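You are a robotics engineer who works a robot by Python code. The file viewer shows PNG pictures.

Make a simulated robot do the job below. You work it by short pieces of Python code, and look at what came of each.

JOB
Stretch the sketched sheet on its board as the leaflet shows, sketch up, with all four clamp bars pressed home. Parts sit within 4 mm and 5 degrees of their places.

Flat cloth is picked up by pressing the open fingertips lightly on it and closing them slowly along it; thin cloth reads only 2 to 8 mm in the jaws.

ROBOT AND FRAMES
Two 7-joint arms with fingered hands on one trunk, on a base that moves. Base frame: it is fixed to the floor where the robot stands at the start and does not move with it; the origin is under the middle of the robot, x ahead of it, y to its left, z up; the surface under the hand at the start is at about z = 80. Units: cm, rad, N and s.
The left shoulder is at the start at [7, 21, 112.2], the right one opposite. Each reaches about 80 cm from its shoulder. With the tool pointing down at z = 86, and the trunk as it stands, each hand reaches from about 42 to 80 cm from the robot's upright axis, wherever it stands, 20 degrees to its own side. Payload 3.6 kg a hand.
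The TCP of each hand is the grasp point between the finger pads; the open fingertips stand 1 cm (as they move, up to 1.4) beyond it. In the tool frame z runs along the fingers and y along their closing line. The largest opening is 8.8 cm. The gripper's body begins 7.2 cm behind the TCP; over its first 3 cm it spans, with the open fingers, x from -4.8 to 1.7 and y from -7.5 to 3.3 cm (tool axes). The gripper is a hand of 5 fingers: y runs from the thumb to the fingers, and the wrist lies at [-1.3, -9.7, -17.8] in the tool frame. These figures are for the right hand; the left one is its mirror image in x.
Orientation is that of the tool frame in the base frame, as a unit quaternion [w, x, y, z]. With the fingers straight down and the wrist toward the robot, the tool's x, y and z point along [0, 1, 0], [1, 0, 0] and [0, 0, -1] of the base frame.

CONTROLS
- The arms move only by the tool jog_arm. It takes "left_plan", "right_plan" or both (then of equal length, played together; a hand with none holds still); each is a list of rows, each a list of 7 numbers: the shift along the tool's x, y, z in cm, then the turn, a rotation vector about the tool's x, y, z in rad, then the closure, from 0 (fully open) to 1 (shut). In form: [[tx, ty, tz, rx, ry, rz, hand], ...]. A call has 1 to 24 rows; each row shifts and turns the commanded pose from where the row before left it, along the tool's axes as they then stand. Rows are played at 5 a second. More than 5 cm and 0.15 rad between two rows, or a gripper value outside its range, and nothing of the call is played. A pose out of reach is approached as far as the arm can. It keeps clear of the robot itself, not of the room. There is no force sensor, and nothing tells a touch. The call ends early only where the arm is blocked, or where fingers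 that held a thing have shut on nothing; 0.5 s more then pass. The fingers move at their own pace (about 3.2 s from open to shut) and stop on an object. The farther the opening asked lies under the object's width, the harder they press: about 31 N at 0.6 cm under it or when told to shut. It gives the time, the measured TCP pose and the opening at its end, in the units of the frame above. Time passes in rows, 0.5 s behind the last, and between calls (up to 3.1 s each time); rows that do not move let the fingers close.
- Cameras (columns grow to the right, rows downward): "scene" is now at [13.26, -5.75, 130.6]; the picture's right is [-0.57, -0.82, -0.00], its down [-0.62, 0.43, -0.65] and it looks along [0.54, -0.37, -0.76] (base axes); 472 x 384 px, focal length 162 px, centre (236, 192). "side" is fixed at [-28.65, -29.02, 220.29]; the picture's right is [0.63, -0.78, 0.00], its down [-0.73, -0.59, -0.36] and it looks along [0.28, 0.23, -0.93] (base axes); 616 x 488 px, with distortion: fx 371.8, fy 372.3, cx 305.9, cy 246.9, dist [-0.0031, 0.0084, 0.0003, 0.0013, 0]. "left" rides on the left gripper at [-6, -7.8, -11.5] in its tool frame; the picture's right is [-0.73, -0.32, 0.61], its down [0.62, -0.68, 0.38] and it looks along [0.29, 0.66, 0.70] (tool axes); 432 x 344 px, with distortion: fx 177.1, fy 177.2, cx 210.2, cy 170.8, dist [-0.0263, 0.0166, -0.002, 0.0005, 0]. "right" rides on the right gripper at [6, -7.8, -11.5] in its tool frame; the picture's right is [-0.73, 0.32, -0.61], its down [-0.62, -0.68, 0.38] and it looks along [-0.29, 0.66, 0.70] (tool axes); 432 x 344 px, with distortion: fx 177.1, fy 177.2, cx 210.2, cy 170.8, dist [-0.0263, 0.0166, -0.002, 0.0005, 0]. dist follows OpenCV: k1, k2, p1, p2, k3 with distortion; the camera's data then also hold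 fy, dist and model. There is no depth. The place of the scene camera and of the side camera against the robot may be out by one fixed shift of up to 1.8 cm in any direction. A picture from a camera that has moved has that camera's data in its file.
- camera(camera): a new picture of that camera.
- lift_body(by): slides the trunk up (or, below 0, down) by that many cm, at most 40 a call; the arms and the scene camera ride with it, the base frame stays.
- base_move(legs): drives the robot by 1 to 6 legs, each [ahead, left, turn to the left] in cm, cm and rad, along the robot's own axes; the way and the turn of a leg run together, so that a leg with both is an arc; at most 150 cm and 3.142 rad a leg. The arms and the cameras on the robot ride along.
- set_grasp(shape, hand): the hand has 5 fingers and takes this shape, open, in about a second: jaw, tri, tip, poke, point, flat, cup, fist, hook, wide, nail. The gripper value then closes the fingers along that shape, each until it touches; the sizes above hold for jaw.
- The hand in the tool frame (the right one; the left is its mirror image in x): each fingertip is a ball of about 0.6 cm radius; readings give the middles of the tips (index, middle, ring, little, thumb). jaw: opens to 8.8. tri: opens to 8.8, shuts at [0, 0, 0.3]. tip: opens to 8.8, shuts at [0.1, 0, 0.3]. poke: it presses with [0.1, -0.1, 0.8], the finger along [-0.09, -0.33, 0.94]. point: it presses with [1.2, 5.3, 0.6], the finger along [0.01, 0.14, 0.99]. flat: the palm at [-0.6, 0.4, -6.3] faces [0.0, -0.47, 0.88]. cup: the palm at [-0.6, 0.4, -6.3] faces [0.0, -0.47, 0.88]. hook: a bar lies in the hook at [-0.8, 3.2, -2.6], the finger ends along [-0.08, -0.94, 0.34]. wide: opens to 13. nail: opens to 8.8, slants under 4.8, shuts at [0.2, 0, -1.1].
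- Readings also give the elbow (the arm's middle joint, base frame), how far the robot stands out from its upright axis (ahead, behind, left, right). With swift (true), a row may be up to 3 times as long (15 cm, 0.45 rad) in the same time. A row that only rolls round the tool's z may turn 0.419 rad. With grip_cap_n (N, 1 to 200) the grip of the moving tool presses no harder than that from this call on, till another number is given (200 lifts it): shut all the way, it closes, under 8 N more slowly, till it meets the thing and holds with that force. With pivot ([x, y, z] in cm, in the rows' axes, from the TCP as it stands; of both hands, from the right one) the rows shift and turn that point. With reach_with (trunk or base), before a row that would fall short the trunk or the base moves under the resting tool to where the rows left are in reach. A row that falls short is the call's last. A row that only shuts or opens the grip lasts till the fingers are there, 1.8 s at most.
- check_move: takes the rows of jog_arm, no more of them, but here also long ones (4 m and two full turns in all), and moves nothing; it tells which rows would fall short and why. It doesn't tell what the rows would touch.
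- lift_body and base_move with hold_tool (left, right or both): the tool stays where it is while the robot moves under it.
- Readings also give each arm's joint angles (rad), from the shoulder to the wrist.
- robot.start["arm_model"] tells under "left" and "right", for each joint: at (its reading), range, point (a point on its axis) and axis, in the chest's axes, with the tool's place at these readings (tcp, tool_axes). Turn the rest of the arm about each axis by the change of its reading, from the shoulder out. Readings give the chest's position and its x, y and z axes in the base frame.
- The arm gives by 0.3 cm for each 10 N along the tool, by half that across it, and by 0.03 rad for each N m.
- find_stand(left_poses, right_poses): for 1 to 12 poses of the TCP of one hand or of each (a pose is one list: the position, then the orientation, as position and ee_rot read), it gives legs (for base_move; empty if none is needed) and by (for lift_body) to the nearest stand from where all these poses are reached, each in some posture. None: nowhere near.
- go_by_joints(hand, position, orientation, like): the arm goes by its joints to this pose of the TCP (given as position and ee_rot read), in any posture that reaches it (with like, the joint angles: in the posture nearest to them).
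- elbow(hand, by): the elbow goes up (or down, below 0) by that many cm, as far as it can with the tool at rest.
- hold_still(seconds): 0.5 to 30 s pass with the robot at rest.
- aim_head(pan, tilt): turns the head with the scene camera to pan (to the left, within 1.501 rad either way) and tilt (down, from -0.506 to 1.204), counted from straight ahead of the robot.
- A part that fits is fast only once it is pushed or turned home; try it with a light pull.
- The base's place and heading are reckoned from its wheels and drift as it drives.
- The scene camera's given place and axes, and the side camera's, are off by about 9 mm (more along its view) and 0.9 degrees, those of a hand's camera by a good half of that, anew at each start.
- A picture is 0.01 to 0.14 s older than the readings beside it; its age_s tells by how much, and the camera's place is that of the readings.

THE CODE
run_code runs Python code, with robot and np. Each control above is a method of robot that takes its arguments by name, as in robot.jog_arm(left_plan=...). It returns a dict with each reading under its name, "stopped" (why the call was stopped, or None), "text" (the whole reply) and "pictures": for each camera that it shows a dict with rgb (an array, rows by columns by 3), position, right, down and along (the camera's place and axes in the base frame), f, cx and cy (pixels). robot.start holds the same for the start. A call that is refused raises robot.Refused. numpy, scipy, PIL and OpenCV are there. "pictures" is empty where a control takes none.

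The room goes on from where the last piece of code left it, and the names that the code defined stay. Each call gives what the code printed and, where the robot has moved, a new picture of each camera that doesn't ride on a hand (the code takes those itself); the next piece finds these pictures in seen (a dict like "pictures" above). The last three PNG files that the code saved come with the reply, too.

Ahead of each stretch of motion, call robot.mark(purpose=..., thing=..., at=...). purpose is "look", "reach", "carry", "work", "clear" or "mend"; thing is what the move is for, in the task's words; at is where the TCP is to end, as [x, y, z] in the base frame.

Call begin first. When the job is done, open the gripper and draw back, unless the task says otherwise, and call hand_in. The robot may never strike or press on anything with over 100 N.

Request:
begin()

```text
The code runs in /workdir/runs/start0.
time_s: 0.0
left_position: [43.72, -5.56, 113.5]
left_ee_rot: [0.0, 0.706, 0.708, -0.001]
left_gripper_width: 8.77
left_shape: jaw
left_fingertips: [[-0.56, 4.92, 0.14], [0.97, 4.97, 0.31], [2.32, 5.05, 0.05], [3.63, 4.77, -1.67], [-0.01, -4.99, 0.08]]
left_joint angles: [2.347, 0.213, -1.733, 1.813, 1.663, -1.41, 1.585]
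left_elbow: [29.16, 24.55, 133.43]
right_position: [35.33, -38.12, 103.23]
right_ee_rot: [-0.001, 0.707, 0.707, 0.0]
right_gripper_width: 8.78
right_shape: jaw
right_fingertips: [[0.56, 4.94, 0.21], [-0.94, 4.95, 0.27], [-2.28, 5.03, 0.07], [-3.58, 4.82, -1.59], [-0.01, -4.97, 0.11]]
right_joint angles: [0.506, 2.403, -0.604, 2.393, 1.855, -0.51, 0.438]
right_elbow: [-1.46, -42.9, 132.39]
trunk travel left (down, up): [-65.7, 28.3]
robot x, y, heading: [0.3, -0.13, 0.002]
stands out: [50.1, 26.7, 29.9, 50.3]
chest position: [0.17, -0.16, 112.1]
chest axes: [[1.0, 0.0, -0.0016], [0.0, 1.0, 0.0014], [0.0016, -0.0014, 1.0]]
head pan, tilt: [-0.606, 0.859]
at 0 s; pictures: scene, side
```

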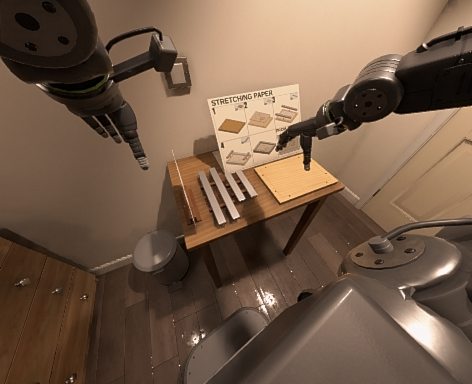

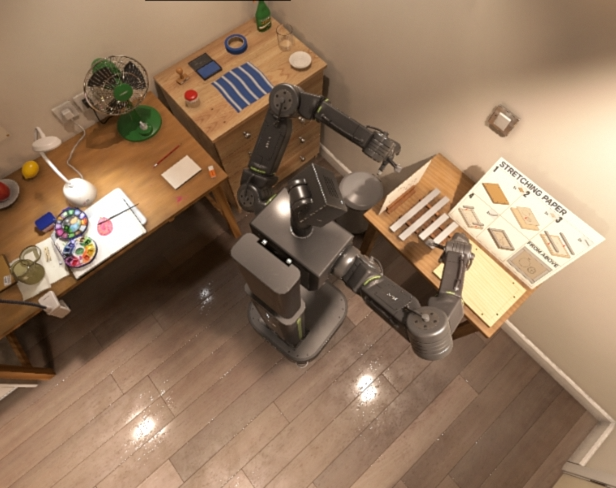

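```python
import numpy as np, cv2
from PIL import Image
print(robot.start.keys())
print(robot.start['arm_model'])
P={}
for c in ['scene','side','left','right']:
    r=robot.camera(camera=c)
    P[c]=r['pictures'][c]
    print(c,{k:v for k,v in P[c].items() if k!='rgb'})
def save(p,name,box=None,s=3):
    im=p['rgb'] if isinstance(p,dict) else p
    if box: im=im[box[1]:box[3],box[0]:box[2]]
    im=cv2.resize(np.ascontiguousarray(im),None,fx=s,fy=s,interpolation=cv2.INTER_CUBIC)
    Image.fromarray(im).save(name)
save(P['scene'],'a.png',(150,70,360,260),6)
save(P['side'],'b.png',(350,140,616,350),5)
save(np.hstack([P['left']['rgb'],P['right']['rgb']]),'c.png',None,2)
```

```text
dict_keys(['stopped', 'text', 'time_s', 'left_position', 'left_ee_rot', 'left_gripper_width', 'left_shape', 'left_fingertips', 'left_joint angles', 'left_elbow', 'right_position', 'right_ee_rot', 'right_gripper_width', 'right_shape', 'right_fingertips', 'right_joint angles', 'right_elbow', 'trunk travel left (down, up)', 'robot x, y, heading', 'stands out', 'chest position', 'chest axes', 'head pan, tilt', 'pictures', 'arm_model'])
{'left': {'at': [2.34712, 0.21258, -1.73294, 1.81305, 1.66312, -1.4104, 1.58406], 'range': [[-1.15192, 2.96706], [-0.40143, 2.56563], [-2.56563, 2.56563], [0.03491, 2.51327], [-2.86234, 2.86234], [-1.41372, 1.41372], [-3.00197, 3.00197]], 'point': [[6.82, 14.39, 0.01], [6.82, 21.18, 0.0], [13.23, 23.13, 6.31], [28.94, 24.88, 21.13], [31.9, 15.6, 21.85], [33.63, -3.95, 19.22], [36.95, -3.96, 14.83]], 'axis': [[0.0, -1.0, 0.0014], [-0.7018, 0.001, 0.7124], [-0.6963, -0.212, -0.6857], [0.6683, 0.1568, -0.7271], [-0.087, 0.9873, 0.133], [-0.7972, 0.011, -0.6036], [-0.6036, 0.0011, 0.7973]], 'slides': [False, False, False, False, False, False, False], 'tcp': [43.36, -5.24,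 1.46], 'tool_axes': [[-0.0011, 1.0, -0.0023], [1.0, 0.0011, 0.0023], [0.0023, -0.0023, -1.0]]}, 'right': {'at': [0.50562, 2.40384, -0.60319, 2.39337, 1.85459, -0.51051, 0.43878], 'range': [[-1.15192, 2.96706], [-0.40143, 2.56563], [-2.56563, 2.56563], [0.03491, 2.51327], [-2.86234, 2.86234], [-1.41372, 1.41372], [-3.00197, 3.00197]], 'point': [[6.82, -14.08, 0.04], [6.82, -20.88, 0.05], [3.51, -27.06, 6.02], [-1.57, -42.7, 20.12], [7.84, -43.0, 17.55], [25.25, -38.91, 9.05], [28.57, -38.92, 4.67]], 'axis': [[0.0, -1.0, 0.0014], [-0.8741, -0.0007, -0.4858], [-0.3595, -0.6717, 0.6477], [0.2267, 0.6105, 0.7589], [0.8793, 0.2068, -0.429], [0.3386, -0.9049, 0.2579], [0.6036, -0.0014, -0.7973]], 'slides': [False, False, False, False, False, False, False], 'tcp': [34.98, -37.68, -8.71], 'tool_axes': [[0.0, 1.0, -0.0017], [1.0, 0.0, 0.0022], [0.0022, -0.0017, -1.0]]}}
scene {'position': array([ 13.26,  -5.75, 130.6 ]), 'right': array([-5.692e-01, -8.222e-01, -2.000e-04]), 'down': array([-0.6232,  0.4316, -0.6522]), 'along': array([ 0.5363, -0.3711, -0.7581]), 'f': 162.4, 'cx': 236.0, 'cy': 192.0, 'age_s': 0.034}
side {'position': array([-28.65, -29.02, 220.29]), 'right': array([ 0.6284, -0.7779,  0.    ]), 'down': array([-0.7263, -0.5867, -0.358 ]), 'along': array([ 0.2785,  0.225 , -0.9337]), 'f': 371.8, 'cx': 305.9, 'cy': 246.9, 'fy': 372.3, 'dist': array([-0.0031,  0.0084,  0.0003,  0.0013,  0.    ]), 'model': 'radial', 'age_s': 0.046}
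left {'position': array([ 35.88, -11.68, 124.95]), 'right': array([-0.3212, -0.7265, -0.6074]), 'down': array([-0.683 ,  0.622 , -0.3827]), 'along': array([ 0.6559,  0.2919, -0.6961]), 'f': 177.1, 'cx': 210.2, 'cy': 170.8, 'fy': 177.2, 'dist': array([-0.0263,  0.0166, -0.002 ,  0.0005,  0.    ]), 'model': 'radial', 'age_s': 0.037}
right {'position': array([ 27.53, -31.98, 114.67]), 'right': array([ 0.3236, -0.7262,  0.6065]), 'down': array([-0.6823, -0.6232, -0.3821]), 'along': array([ 0.6555, -0.2902, -0.6972]), 'f': 177.1, 'cx': 210.2, 'cy': 170.8, 'fy': 177.2, 'dist': array([-0.0263,  0.0166, -0.002 ,  0.0005,  0.    ]), 'model': 'radial', 'age_s': 0.022}
at 0 s; pictures: a.png, b.png, c.png
```

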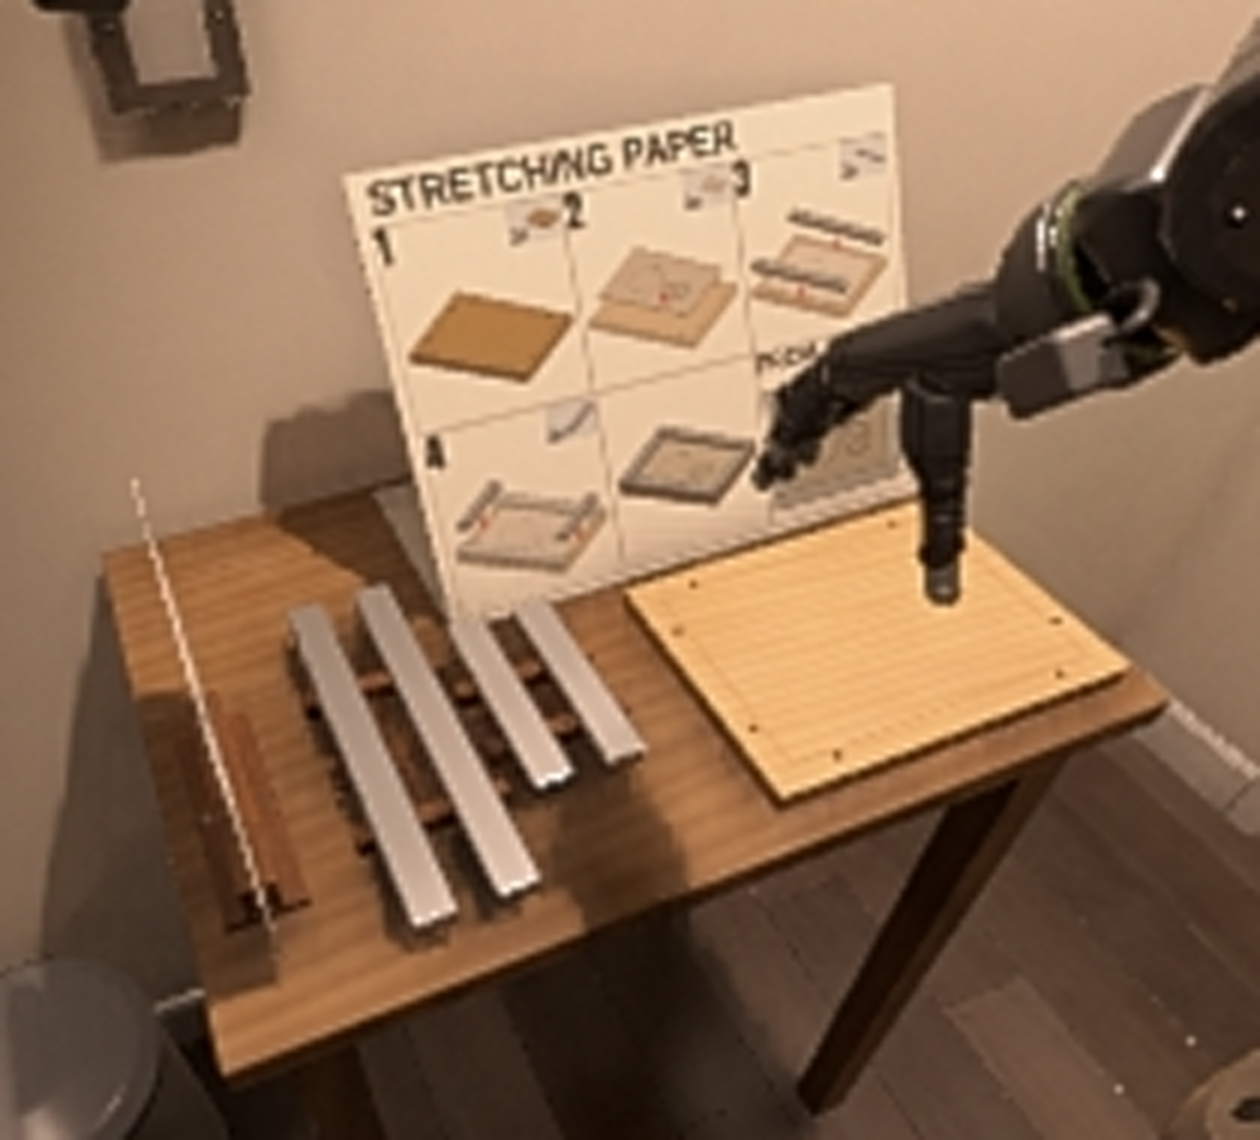

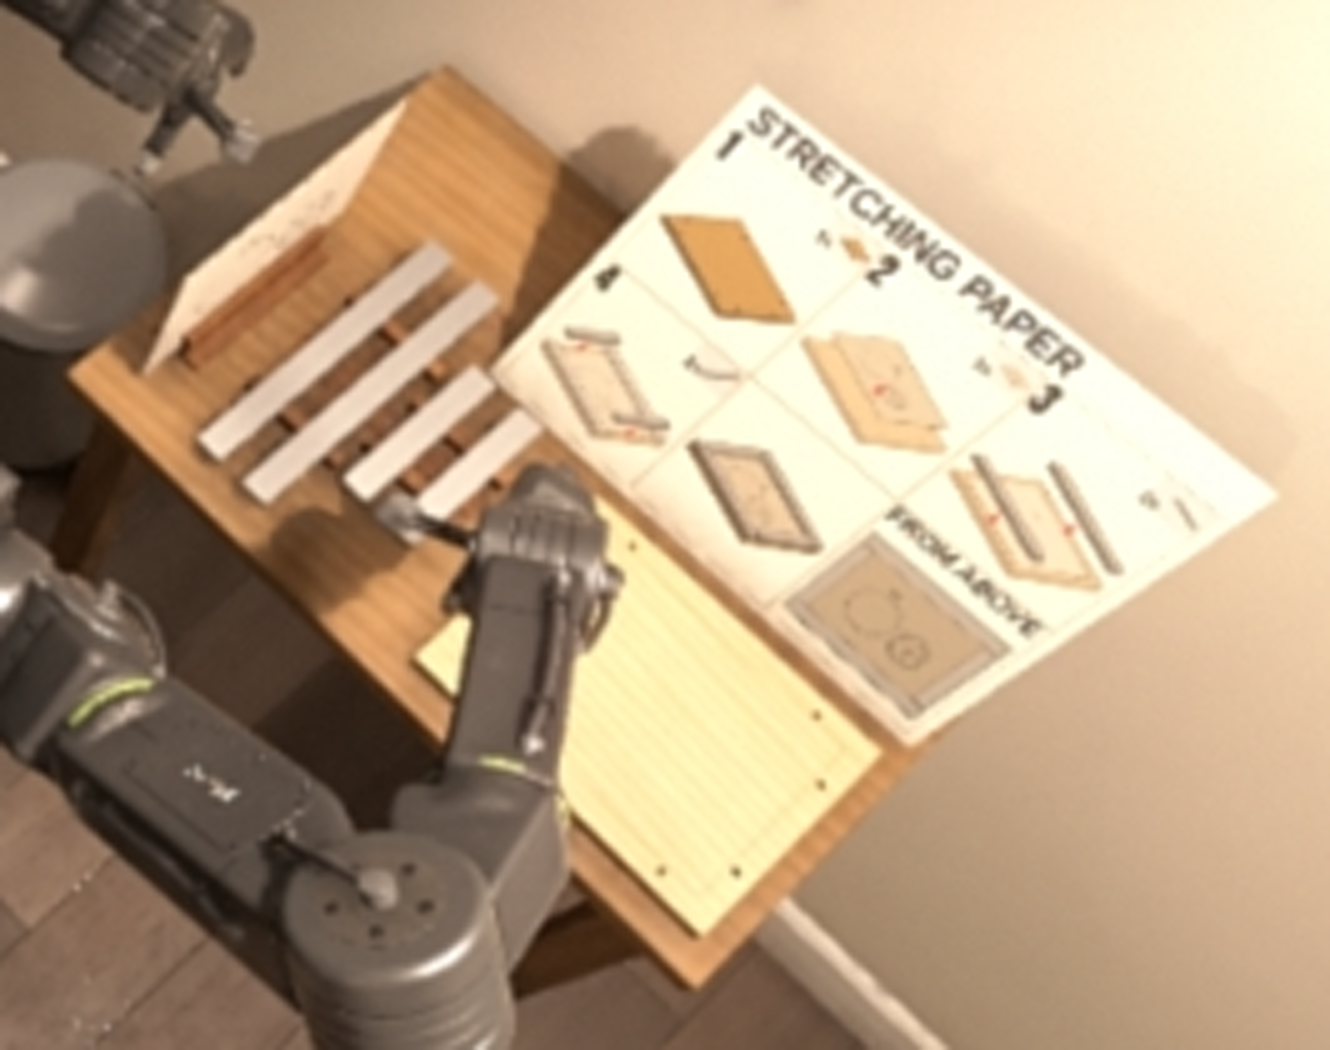

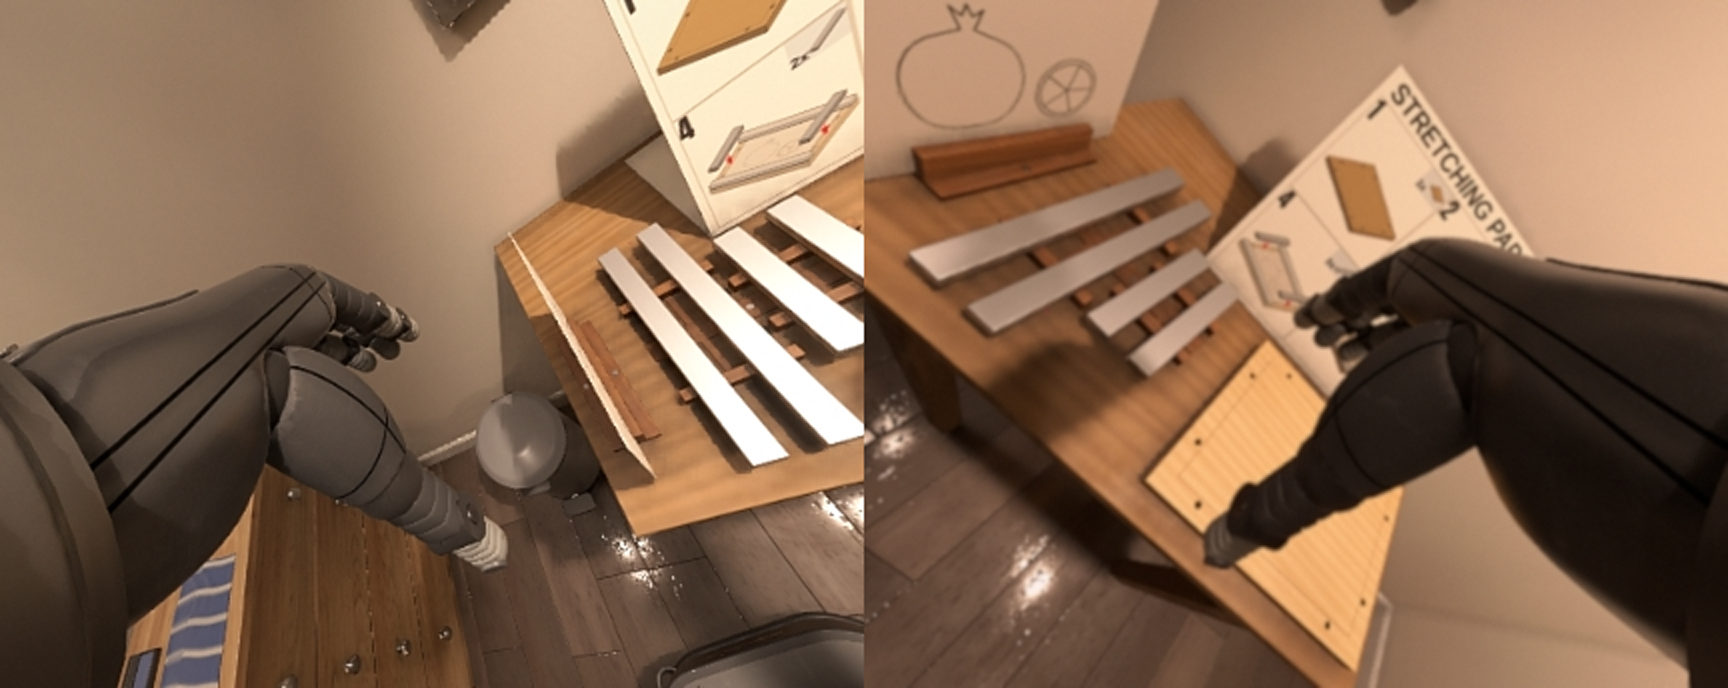

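```python
from scipy.spatial.transform import Rotation as Rot
from scipy.optimize import least_squares
def Kd(p):
    K=np.array([[p['f'],0,p['cx']],[0,p.get('fy',p['f']),p['cy']],[0,0,1.]])
    return K,np.array(p.get('dist',np.zeros(5)),float)
def Rc(p):
    M=np.array([p['right'],p['down'],p['along']],float)
    u,s,vt=np.linalg.svd(M); return u@vt
def proj(p,X):
    X=np.asarray(X,float); sh=X.shape[:-1]
    K,d=Kd(p); Y=(X.reshape(-1,3)-p['position'])@Rc(p).T
    x=Y[:,0]/Y[:,2]; y=Y[:,1]/Y[:,2]; r2=x*x+y*y
    k=1+d[0]*r2+d[1]*r2**2+d[4]*r2**3
    xd=x*k+2*d[2]*x*y+d[3]*(r2+2*x*x); yd=y*k+d[2]*(r2+2*y*y)+2*d[3]*x*y
    o=np.stack([K[0,0]*xd+K[0,2],K[1,1]*yd+K[1,2]],-1); o[Y[:,2]<=0]=-1e4
    return o.reshape(sh+(2,))
def ray(p,uv):
    K,d=Kd(p); n=cv2.undistortPointsIter(np.array(uv,float).reshape(-1,1,2),K,d,None,None,(3,100,1e-9)).reshape(2)
    v=Rc(p).T@np.array([n[0],n[1],1]); return v/np.linalg.norm(v)
def onz(p,uv,z):
    v=ray(p,uv); return p['position']+v*(z-p['position'][2])/v[2]
def tri(obs):
    A=np.zeros((3,3));b=np.zeros(3)
    for p,uv in obs:
        v=ray(p,uv);M=np.eye(3)-np.outer(v,v);A+=M;b+=M@p['position']
    X=np.linalg.solve(A,b)
    return X,[np.round(proj(p,X)-uv,1) for p,uv in obs]
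def rect(p,o,ex,ey,w,h,s=20):
    u,v=np.meshgrid((np.arange(int(w*s)))/s,(np.arange(int(h*s)))/s)
    X=np.array(o,float)+u[...,None]*np.array(ex,float)+v[...,None]*np.array(ey,float)
    m=proj(p,X).astype(np.float32)
    return cv2.remap(p['rgb'],m[...,0],m[...,1],cv2.INTER_CUBIC)
def zoom(p,box,s=8,step=10,pts=None,gain=1):
    im=p['rgb'][box[1]:box[3],box[0]:box[2]]
    im=np.clip(im*float(gain),0,255).astype(np.uint8)
    im=cv2.resize(np.ascontiguousarray(im),None,fx=s,fy=s,interpolation=cv2.INTER_CUBIC)
    for u in range((box[0]//step+1)*step,box[2],step):
        x=int((u-box[0]+.5)*s); cv2.line(im,(x,0),(x,8),(0,255,255),1); cv2.putText(im,str(u),(x-12,20),0,.4,(0,255,255),1)
        for v in range((box[1]//step+1)*step,box[3],step):
            y=int((v-box[1]+.5)*s); cv2.circle(im,(x,y),1,(0,255,255),-1)
    for v in range((box[1]//step+1)*step,box[3],step):
        y=int((v-box[1]+.5)*s); cv2.line(im,(0,y),(8,y),(0,255,255),1); cv2.putText(im,str(v),(10,y+4),0,.4,(0,255,255),1)
    if pts is not None:
        for q in np.array(pts).reshape(-1,2):
            cv2.drawMarker(im,(int((q[0]-box[0]+.5)*s),int((q[1]-box[1]+.5)*s)),(255,0,0),cv2.MARKER_CROSS,9,1)
    return im
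def sv(im,n): Image.fromarray(im).save(n)
P0=dict(P)
sv(zoom(P['left'],(235,0,432,280),5),'a.png')
sv(zoom(P['right'],(0,0,240,200),6),'b.png')
sv(zoom(P['right'],(120,150,290,344),6),'c.png')
```

```text
at 0 s; pictures: a.png, b.png, c.png
```

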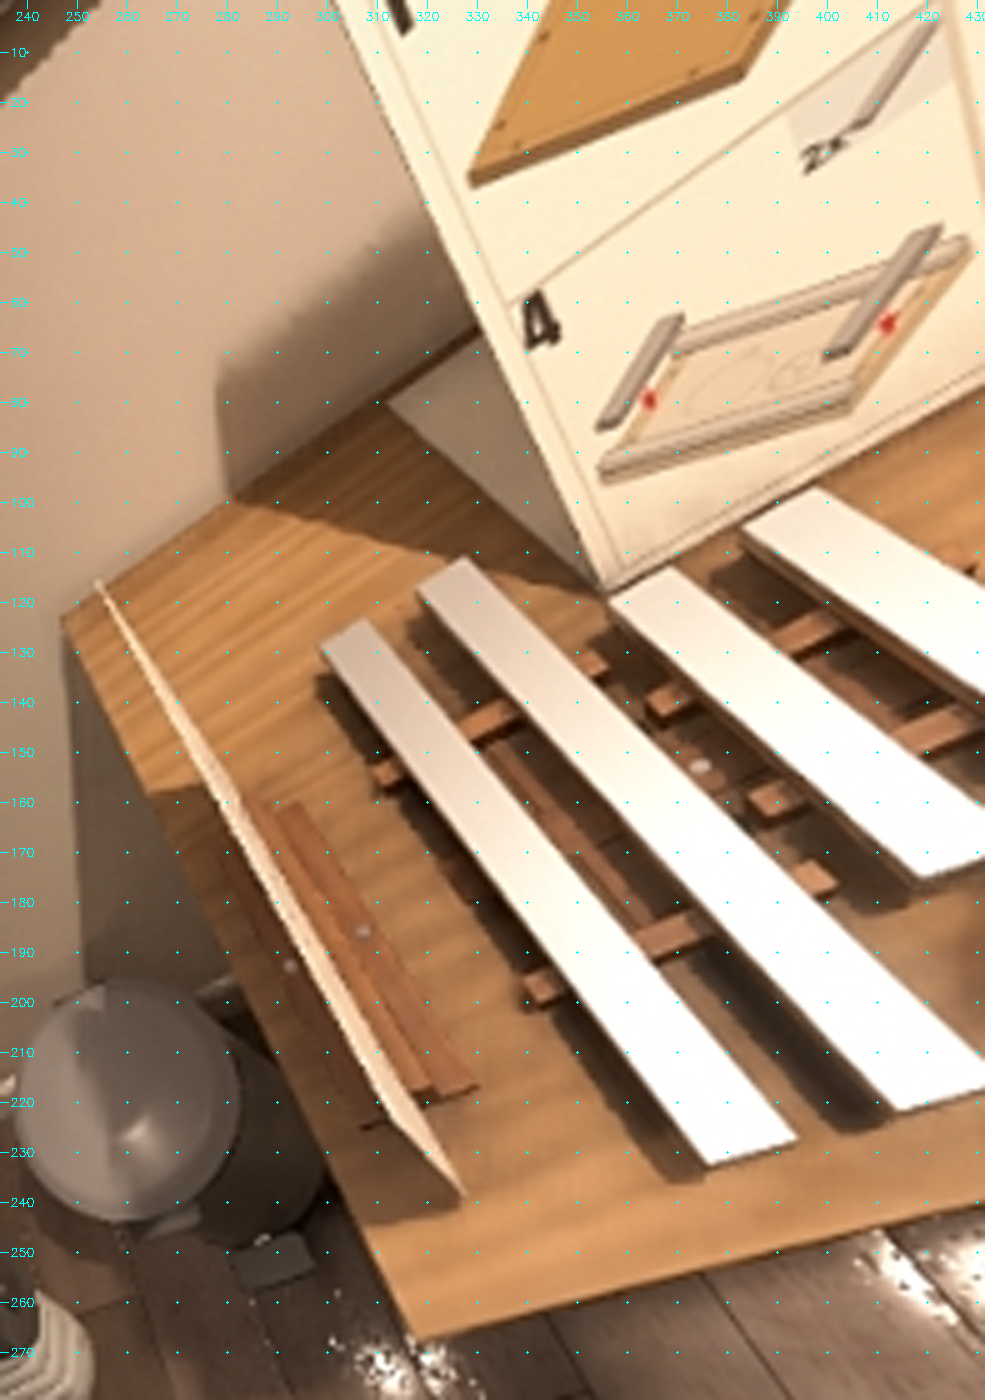

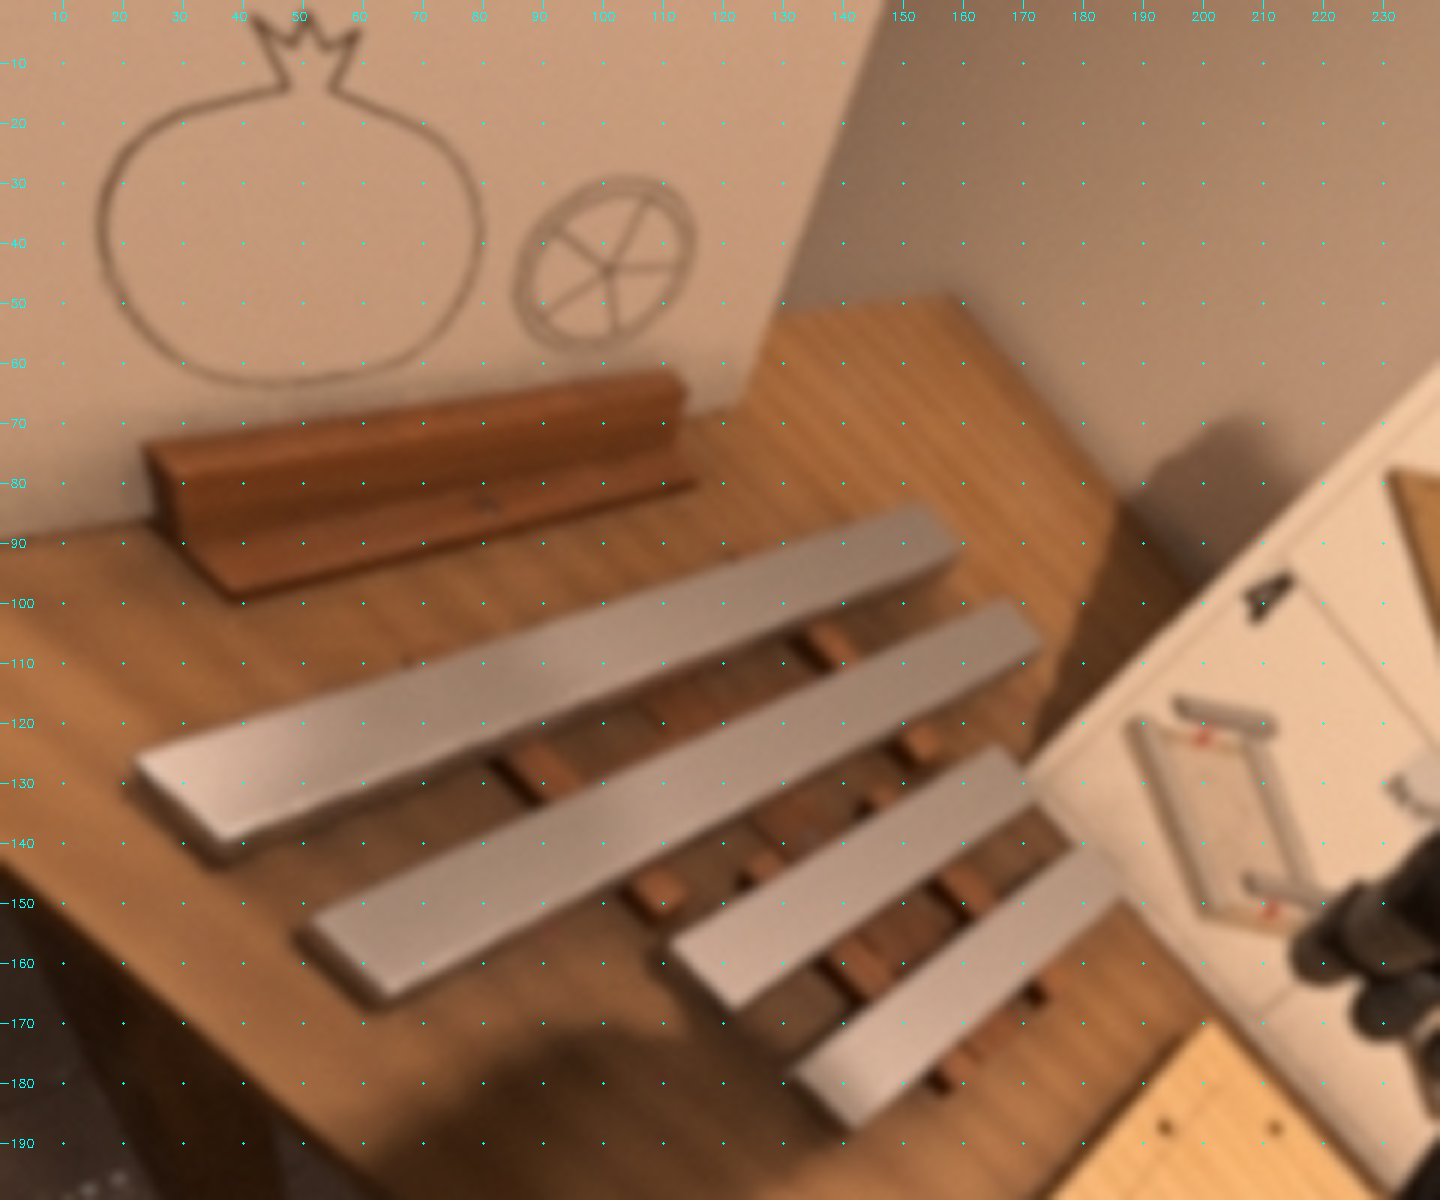

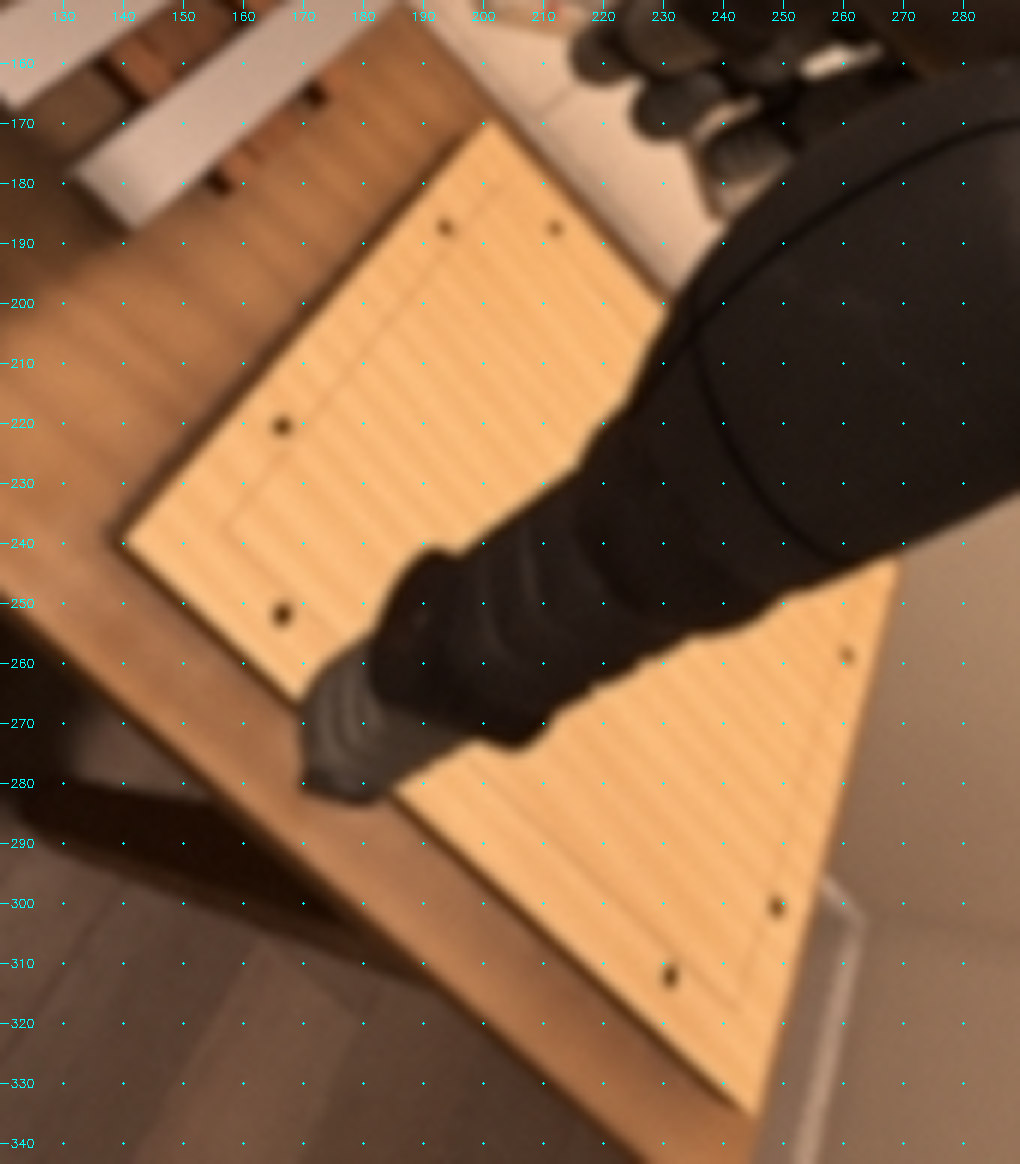

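```python
def avgpic(c,n=6):
    ps=[robot.camera(camera=c)['pictures'][c] for i in range(n)]
    p=dict(ps[-1]); p['rgb']=np.clip(np.mean([q['rgb'].astype(float) for q in ps],0)+.5,0,255).astype(np.uint8); return p
for c in P: P[c]=avgpic(c)
P0=dict(P)
sv(zoom(P['scene'],(160,130,350,260),8),'a.png')
sv(zoom(P['side'],(355,145,475,275),10),'b.png')
sv(zoom(P['side'],(425,215,565,345),10),'c.png')
```

```text
at 0 s; pictures: a.png, b.png, c.png
```

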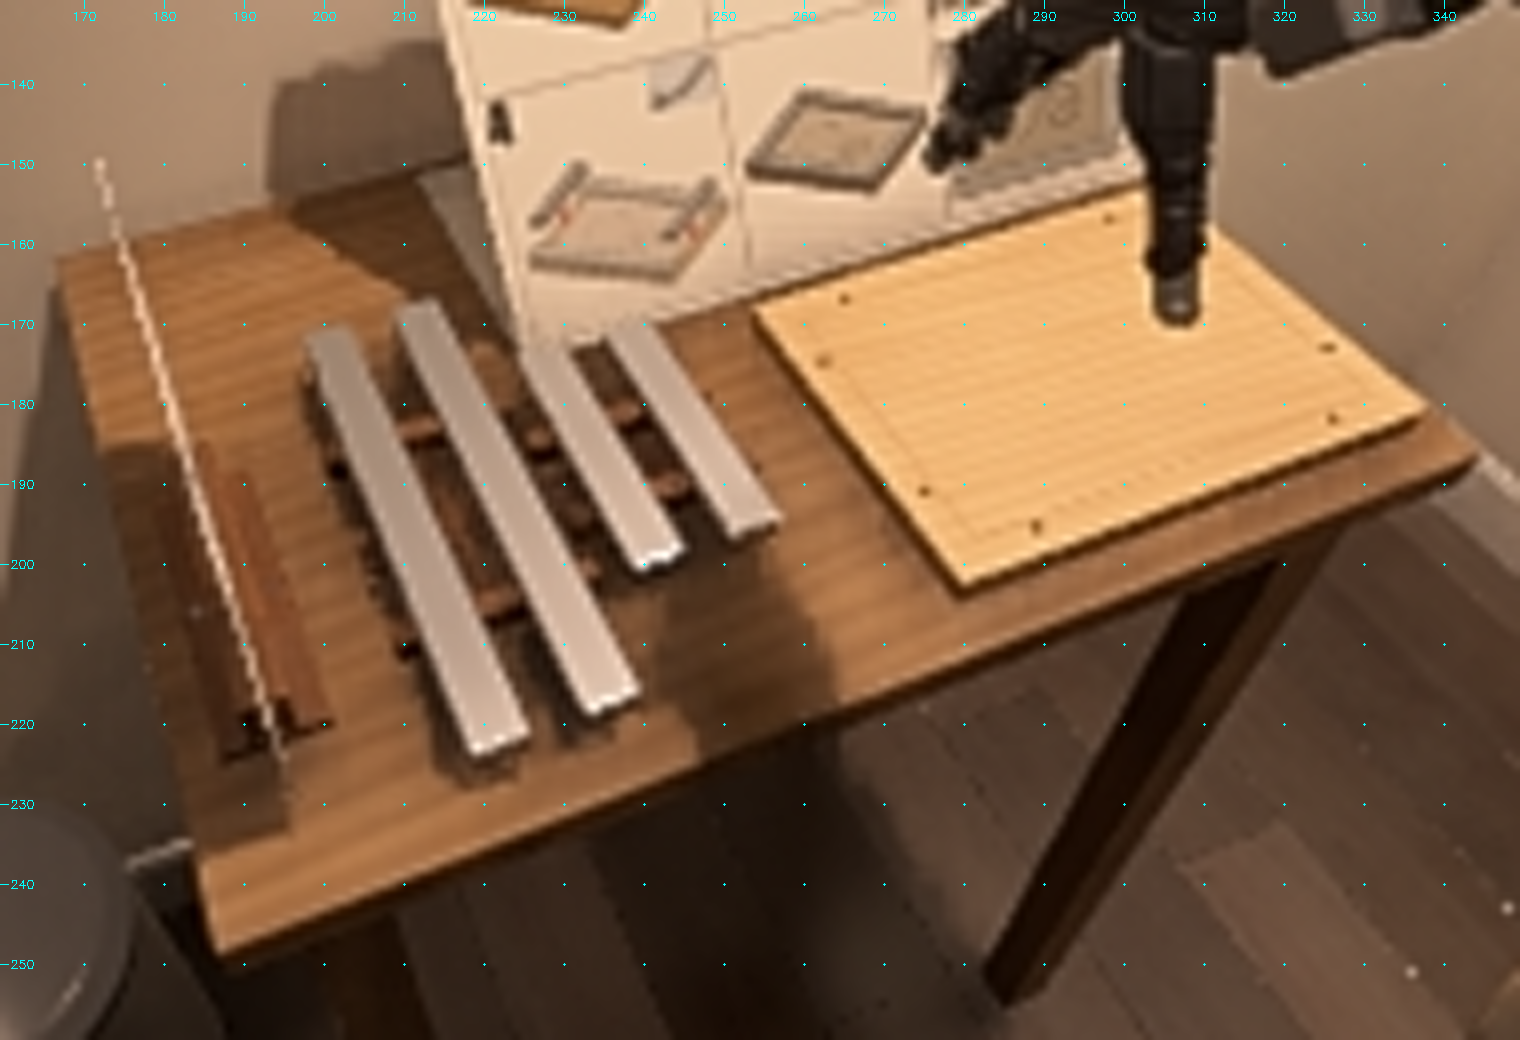

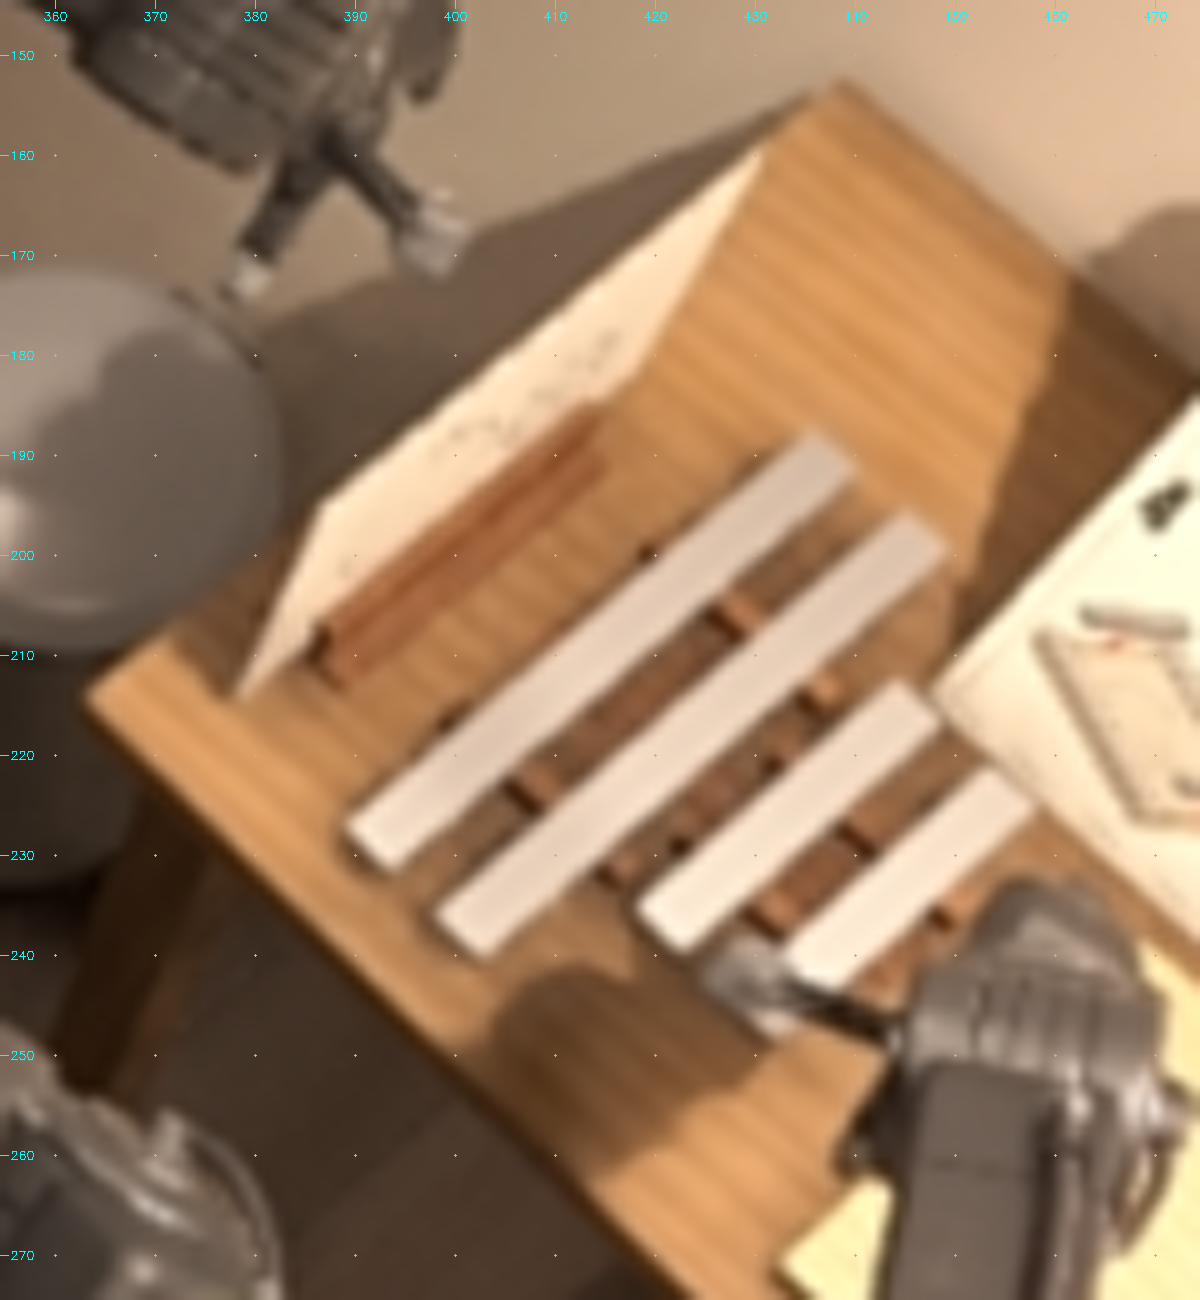

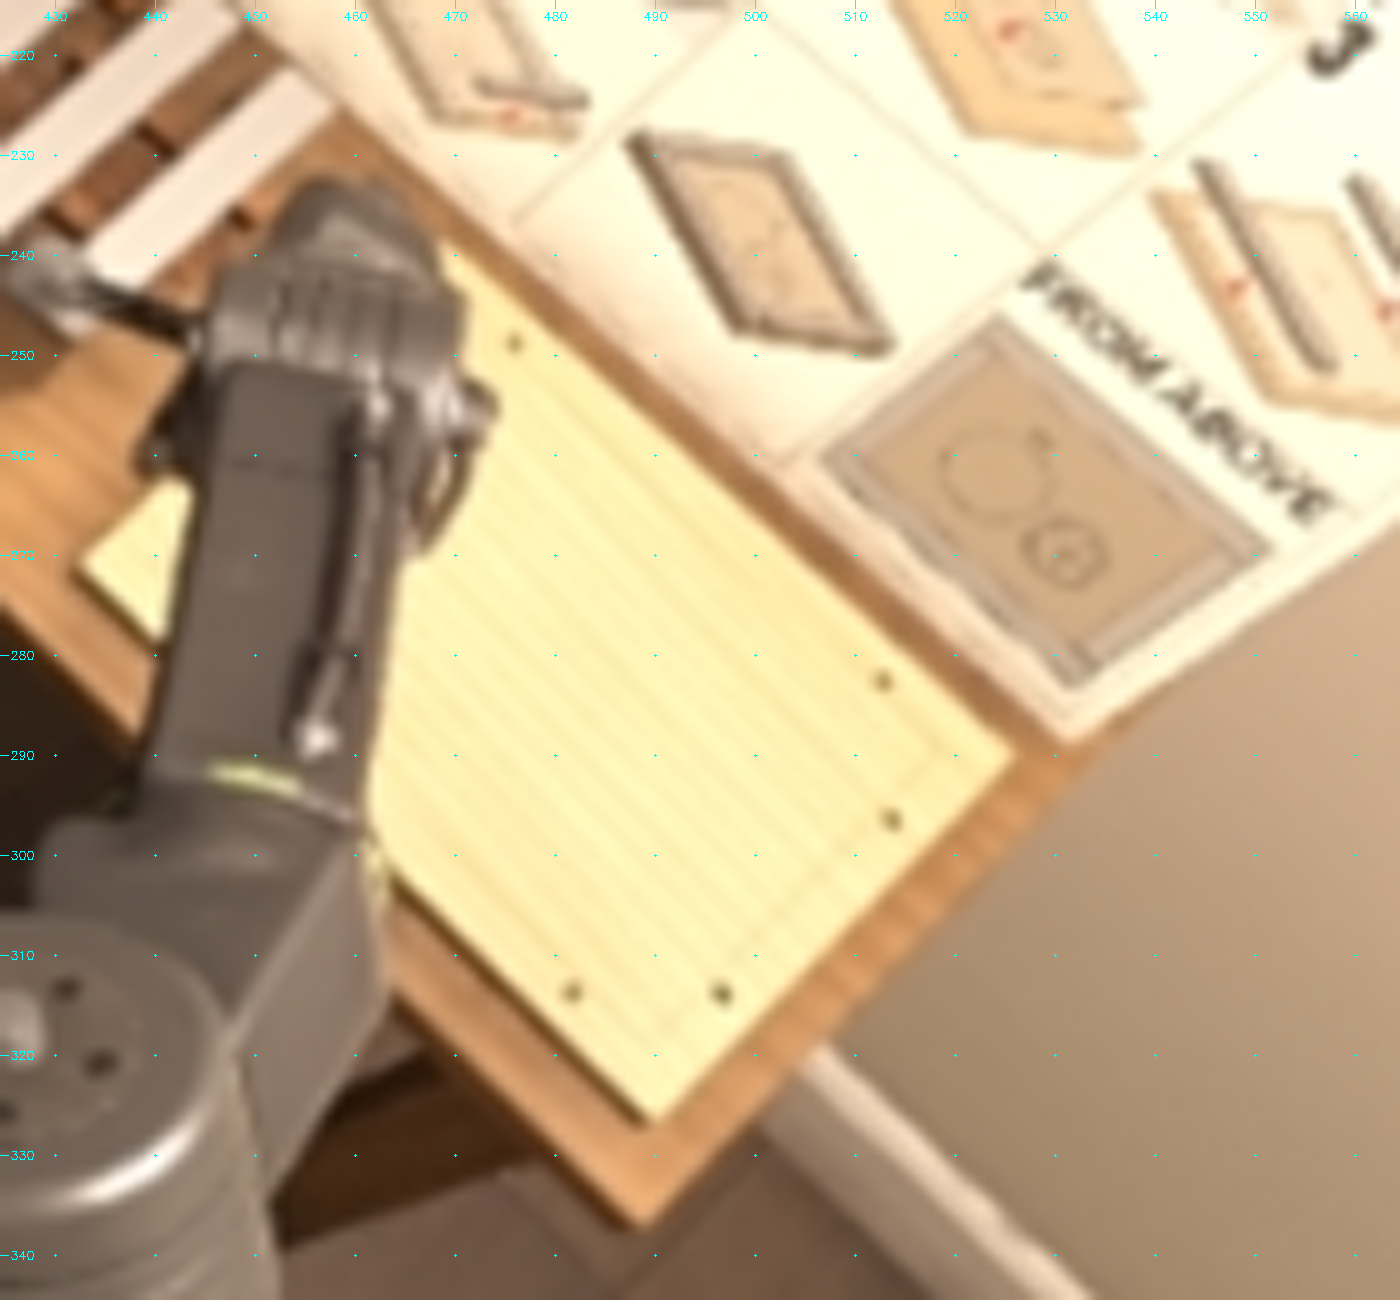

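```python
def zp(box,s): return lambda x,y:(box[0]+x/s-.5,box[1]+y/s-.5)
OBS=[]  # (picture, camera name, point name, uv)
def add(p,cam,z,d):
    for k,v in d.items(): OBS.append((p,cam,k,np.array(z(*v))))
add(P0['scene'],'scene',zp((160,130),8),dict(Tnl=(217,953),Tfl=(54,259),Tnr=(1480,452),
 Anl=(472,757),Anr=(531,736),Afl=(302,334),Afr=(343,323),Bnl=(588,716),Bnr=(641,692),Bfl=(392,308),Bfr=(432,297),
 Cnl=(637,574),Cnr=(686,553),Dnl=(735,539),Dnr=(782,518),Dfl=(603,333),
 Pnl=(962,586),Pnr=(1428,408),Pfl=(752,306),hFl=(845,299),hFr=(1108,218),hLf=(823,360),hLn=(925,491),hNl=(1036,526),hNr=(1333,419),hRn=(1327,348),Stf=(99,160)))
add(P0['side'],'side',zp((355,145),10),dict(Tnl=(83,696),Tfl=(843,76),Anl=(343,828),Anr=(390,873),Afl=(815,425),Afr=(860,467),
 Bnl=(433,915),Bnr=(481,960),Bfl=(906,508),Bfr=(950,549),Cnl=(634,908),Cnr=(682,953),Cfl=(899,679),Cfr=(943,720),Dfl=(990,766),Dfr=(1035,806),Stf=(765,150),Stn=(322,507),Sbn=(238,700),Sbf=(638,378)))
add(P0['side'],'side',zp((425,215),10),dict(Tnr=(645,1228),Pnl=(77,563),Pnr=(655,1123),Pfr=(1017,753),hFl=(515,344),hFr=(883,681),hRf=(892,819),hRn=(722,993),hNr=(572,992)))
add(P0['left'],'left',zp((235,0),5),dict(Tnl=(414,1340),Tfl=(60,621),Anl=(708,1165),Anr=(798,1139),Afl=(319,646),Afr=(364,617),Bnl=(897,1111),Bfl=(416,591),Bfr=(465,557),Cnl=(920,879),Cfl=(608,602),Cfr=(671,565),Dfl=(741,526),Dfr=(817,487),Stf=(97,581),Stn=(466,1198)))
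add(P0['right'],'right',zp((0,0),6),dict(Tfl=(952,290),Anl=(134,764),Anr=(223,841),Afl=(920,500),Afr=(965,544),Bnl=(306,921),Bnr=(388,997),Bfl=(1006,597),Bfr=(1045,642),Cnl=(668,944),Cnr=(735,1011),Cfl=(997,744),Dnl=(792,1074),Dnr=(853,1132),Sbf=(741,405)))
add(P0['right'],'right',zp((120,150),6),dict(Pnl=(122,541),Pfl=(493,118),Pnr=(755,1118),hFl=(555,229),hLf=(445,228),hLn=(282,426),hNl=(282,614),hNr=(670,976),hRn=(777,907),hRf=(847,655)))
def corr(p,c6):
    q=dict(p); R=Rc(p); q['position']=p['position']+R.T@c6[:3]
    R2=Rot.from_rotvec(c6[3:]).as_matrix()@R
    q['right'],q['down'],q['along']=R2; return q
CAMS=['scene','side','left','right']
def bundle(OBS):
    names=[n for n in dict.fromkeys(o[2] for o in OBS) if sum(o[2]==n for o in OBS)>1]
    X0=np.array([tri([(o[0],o[3]) for o in OBS if o[2]==n])[0] for n in names])
    def res(x):
        C=x[:24].reshape(4,6);X=dict(zip(names,x[24:].reshape(-1,3)));r=[]
        cache={}
        for p,c,n,uv in OBS:
            if n in X:
                if id(p) not in cache: cache[id(p)]=corr(p,C[CAMS.index(c)])
                r+=list((proj(cache[id(p)],X[n])-uv)/.35)
        for i,(a,b) in enumerate([(1.,.01),(1.,.01),(.3,.005),(.3,.005)]):
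            r+=list(C[i,:3]/a)+list(C[i,3:]/b)
        for grp in (['T'],['P','h'],['A','B','C','D']):
            zs=np.array([X[n][2] for n in names if n[0] in grp]); r+=list((zs-zs.mean())/.05)
        return np.array(r)
    s=least_squares(res,np.r_[np.zeros(24),X0.ravel()],loss='soft_l1')
    return dict(zip(CAMS,s.x[:24].reshape(4,6))),dict(zip(names,s.x[24:].reshape(-1,3))),s
CC,XX,s=bundle(OBS)
np.set_printoptions(precision=3,suppress=True,linewidth=150)
print(CC,np.sqrt(np.mean(s.fun**2)))
for k in sorted(XX): print(k,XX[k].round(2))
```

```text
{'scene': array([ 0.097, -0.672,  0.574,  0.005,  0.015,  0.009]), 'side': array([ 0.158, -0.317,  0.41 ,  0.002,  0.005, -0.004]), 'left': array([-0.483,  0.204, -0.153, -0.002,  0.009, -0.003]), 'right': array([ 0.073,  0.213,  0.265,  0.007,  0.003, -0.   ])} 0.48495266440059426
Afl [ 66.68 -21.12  83.16]
Afr [ 66.35 -23.54  83.16]
Anl [ 39.37 -16.21  83.12]
Anr [ 38.92 -18.66  83.15]
Bfl [ 65.73 -26.09  83.16]
Bfr [ 65.33 -28.48  83.16]
Bnl [ 38.44 -21.11  83.15]
Bnr [ 37.99 -23.58  83.16]
Cfl [ 58.75 -29.92  83.16]
Cfr [ 58.36 -32.36  83.15]
Cnl [ 43.64 -27.1   83.15]
Cnr [ 43.16 -29.68  83.15]
Dfl [ 57.89 -34.84  83.15]
Dfr [ 57.36 -37.23  83.15]
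Dnl [ 42.58 -32.09  83.15]
Dnr [ 42.21 -34.55  83.16]
Pfl [ 55.66 -43.29  82.54]
Pnl [ 34.87 -39.4   82.54]
Pnr [ 29.78 -67.14  82.55]
Sbf [ 65.19 -13.95  81.61]
Stf [ 65.95 -14.14  97.71]
Stn [ 38.96 -10.27 103.51]
Tfl [ 84.75 -12.5   80.26]
Tnl [38.95 -4.12 80.26]
Tnr [ 27.11 -69.33  80.27]
hFl [ 53.23 -47.95  82.54]
hFr [ 49.97 -65.65  82.54]
hLf [ 49.9  -43.64  82.54]
hLn [ 40.08 -41.83  82.54]
hNl [ 35.41 -44.64  82.54]
hNr [ 32.09 -62.39  82.54]
hRf [ 45.34 -68.44  82.54]
hRn [ 35.52 -66.69  82.54]
at 0 s; pictures: none, as the robot has not moved
```

```python
Q0={c:corr(P0[c],CC[c]) for c in CAMS}
th=np.radians(-10.4); U=np.array([np.cos(th),np.sin(th),0]); V=np.array([-np.sin(th),np.cos(th),0]); Z=np.array([0,0,1.])
Bc=np.mean([XX[k] for k in XX if k[0]=='h'],0); print(Bc)
def loc(X): d=np.array(X)-Bc; return np.array([d@U,d@V,X[2]])
def glo(u,v,z): X=Bc+u*U+v*V; X[2]=z; return X
for k in sorted(XX): print(k,loc(XX[k]).round(2))
def gridrect(p,u0,u1,v0,v1,z,s=25,gain=1,step=5):
    im=rect(p,glo(u1,v1,z),-V,-U,v1-v0,u1-u0,s); im=np.clip(im*float(gain),0,255).astype(np.uint8)
    for u in np.arange(np.ceil(u0/step)*step,u1,step):
        for v in np.arange(np.ceil(v0/step)*step,v1,step):
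            cv2.circle(im,(int(round((v1-v)*s)),int(round((u1-u)*s))),1,(0,255,255),-1)
        cv2.putText(im,'%g'%u,(2,int((u1-u)*s)+4),0,.4,(0,255,255),1)
    for v in np.arange(np.ceil(v0/step)*step,v1,step): cv2.putText(im,'%g'%v,(int((v1-v)*s)-8,12),0,.4,(0,255,255),1)
    return im
sv(np.vstack([np.hstack([gridrect(Q0[c],-13,13,-16,16,82.54) for c in ['scene','side']]),np.hstack([gridrect(Q0['right'],-13,13,-16,16,82.54),gridrect(Q0['left'],-13,13,14,46,80.26)])]),'a.png')
# sheet plane
for n,c in [('Stf','side'),('Stn','side'),('Sbn','side'),('Sbf','side'),('Stf','left'),('Stn','left'),('Stf','scene'),('Sbf','right')]:
    uv=[o[3] for o in OBS if o[1]==c and o[2]==n][0]
    print(n,c,[loc(onz(Q0[c],uv,z)).round(2) for z in ([96,97.5,99] if n[1]=='t' else [80.3,81])])
```

```text
[ 42.692 -55.155  82.539]
Afl [17.45 37.8  83.16]
Afr [17.56 35.36 83.16]
Anl [-10.3   37.7   83.12]
Anr [-10.3   35.22  83.15]
Bfl [17.42 32.74 83.16]
Bfr [17.46 30.32 83.16]
Bnl [-10.32  32.72  83.15]
Bnr [-10.32  30.2   83.16]
Cfl [11.24 27.72 83.16]
Cfr [11.3  25.25 83.15]
Cnl [-4.13 27.77 83.15]
Cnr [-4.14 25.14 83.15]
Dfl [11.28 22.72 83.15]
Dfr [11.19 20.27 83.15]
Dnl [-4.27 22.67 83.15]
Dnr [-4.19 20.18 83.16]
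Pfl [10.61 14.01 82.54]
Pnl [-10.54  14.09  82.54]
Pnr [-10.53 -14.12  82.55]
Sbf [14.69 44.59 81.61]
Stf [15.47 44.54 97.71]
Stn [-11.78  43.48 103.51]
Tfl [33.67 49.54 80.26]
Tnl [-12.89  49.52  80.26]
Tnr [-12.76 -16.75  80.27]
hFl [ 9.06  8.99 82.54]
hFr [ 9.05 -9.01 82.54]
hLf [ 5.01 12.62 82.54]
hLn [-4.98 12.63 82.54]
hNl [-9.06  9.03 82.54]
hNr [-9.12 -9.03 82.54]
hRf [  5.01 -12.59  82.54]
hRn [ -4.97 -12.64  82.54]
Stf side [array([16.63, 45.09, 96.  ]), array([15.52, 44.7 , 97.5 ]), array([14.42, 44.31, 99.  ])]
Stn side [array([-7.62, 45.27, 96.  ]), array([-8.43, 44.88, 97.5 ]), array([-9.24, 44.49, 99.  ])]
Sbn side [array([-8.23, 45.23, 80.3 ]), array([-8.56, 45.07, 81.  ])]
Sbf side [array([15.51, 44.89, 80.3 ]), array([15.06, 44.73, 81.  ])]
Stf left [array([17.47, 44.71, 96.  ]), array([15.82, 44.57, 97.5 ]), array([14.17, 44.43, 99.  ])]
Stn left [array([-10.77,  44.02,  96.  ]), array([-10.97,  43.91,  97.5 ]), array([-11.18,  43.81,  99.  ])]
Stf scene [array([17.91, 44.56, 96.  ]), array([15.53, 44.48, 97.5 ]), array([13.14, 44.41, 99.  ])]
Sbf right [array([16.04, 45.57, 80.3 ]), array([15.32, 45.04, 81.  ])]
at 0 s; pictures: a.png
```

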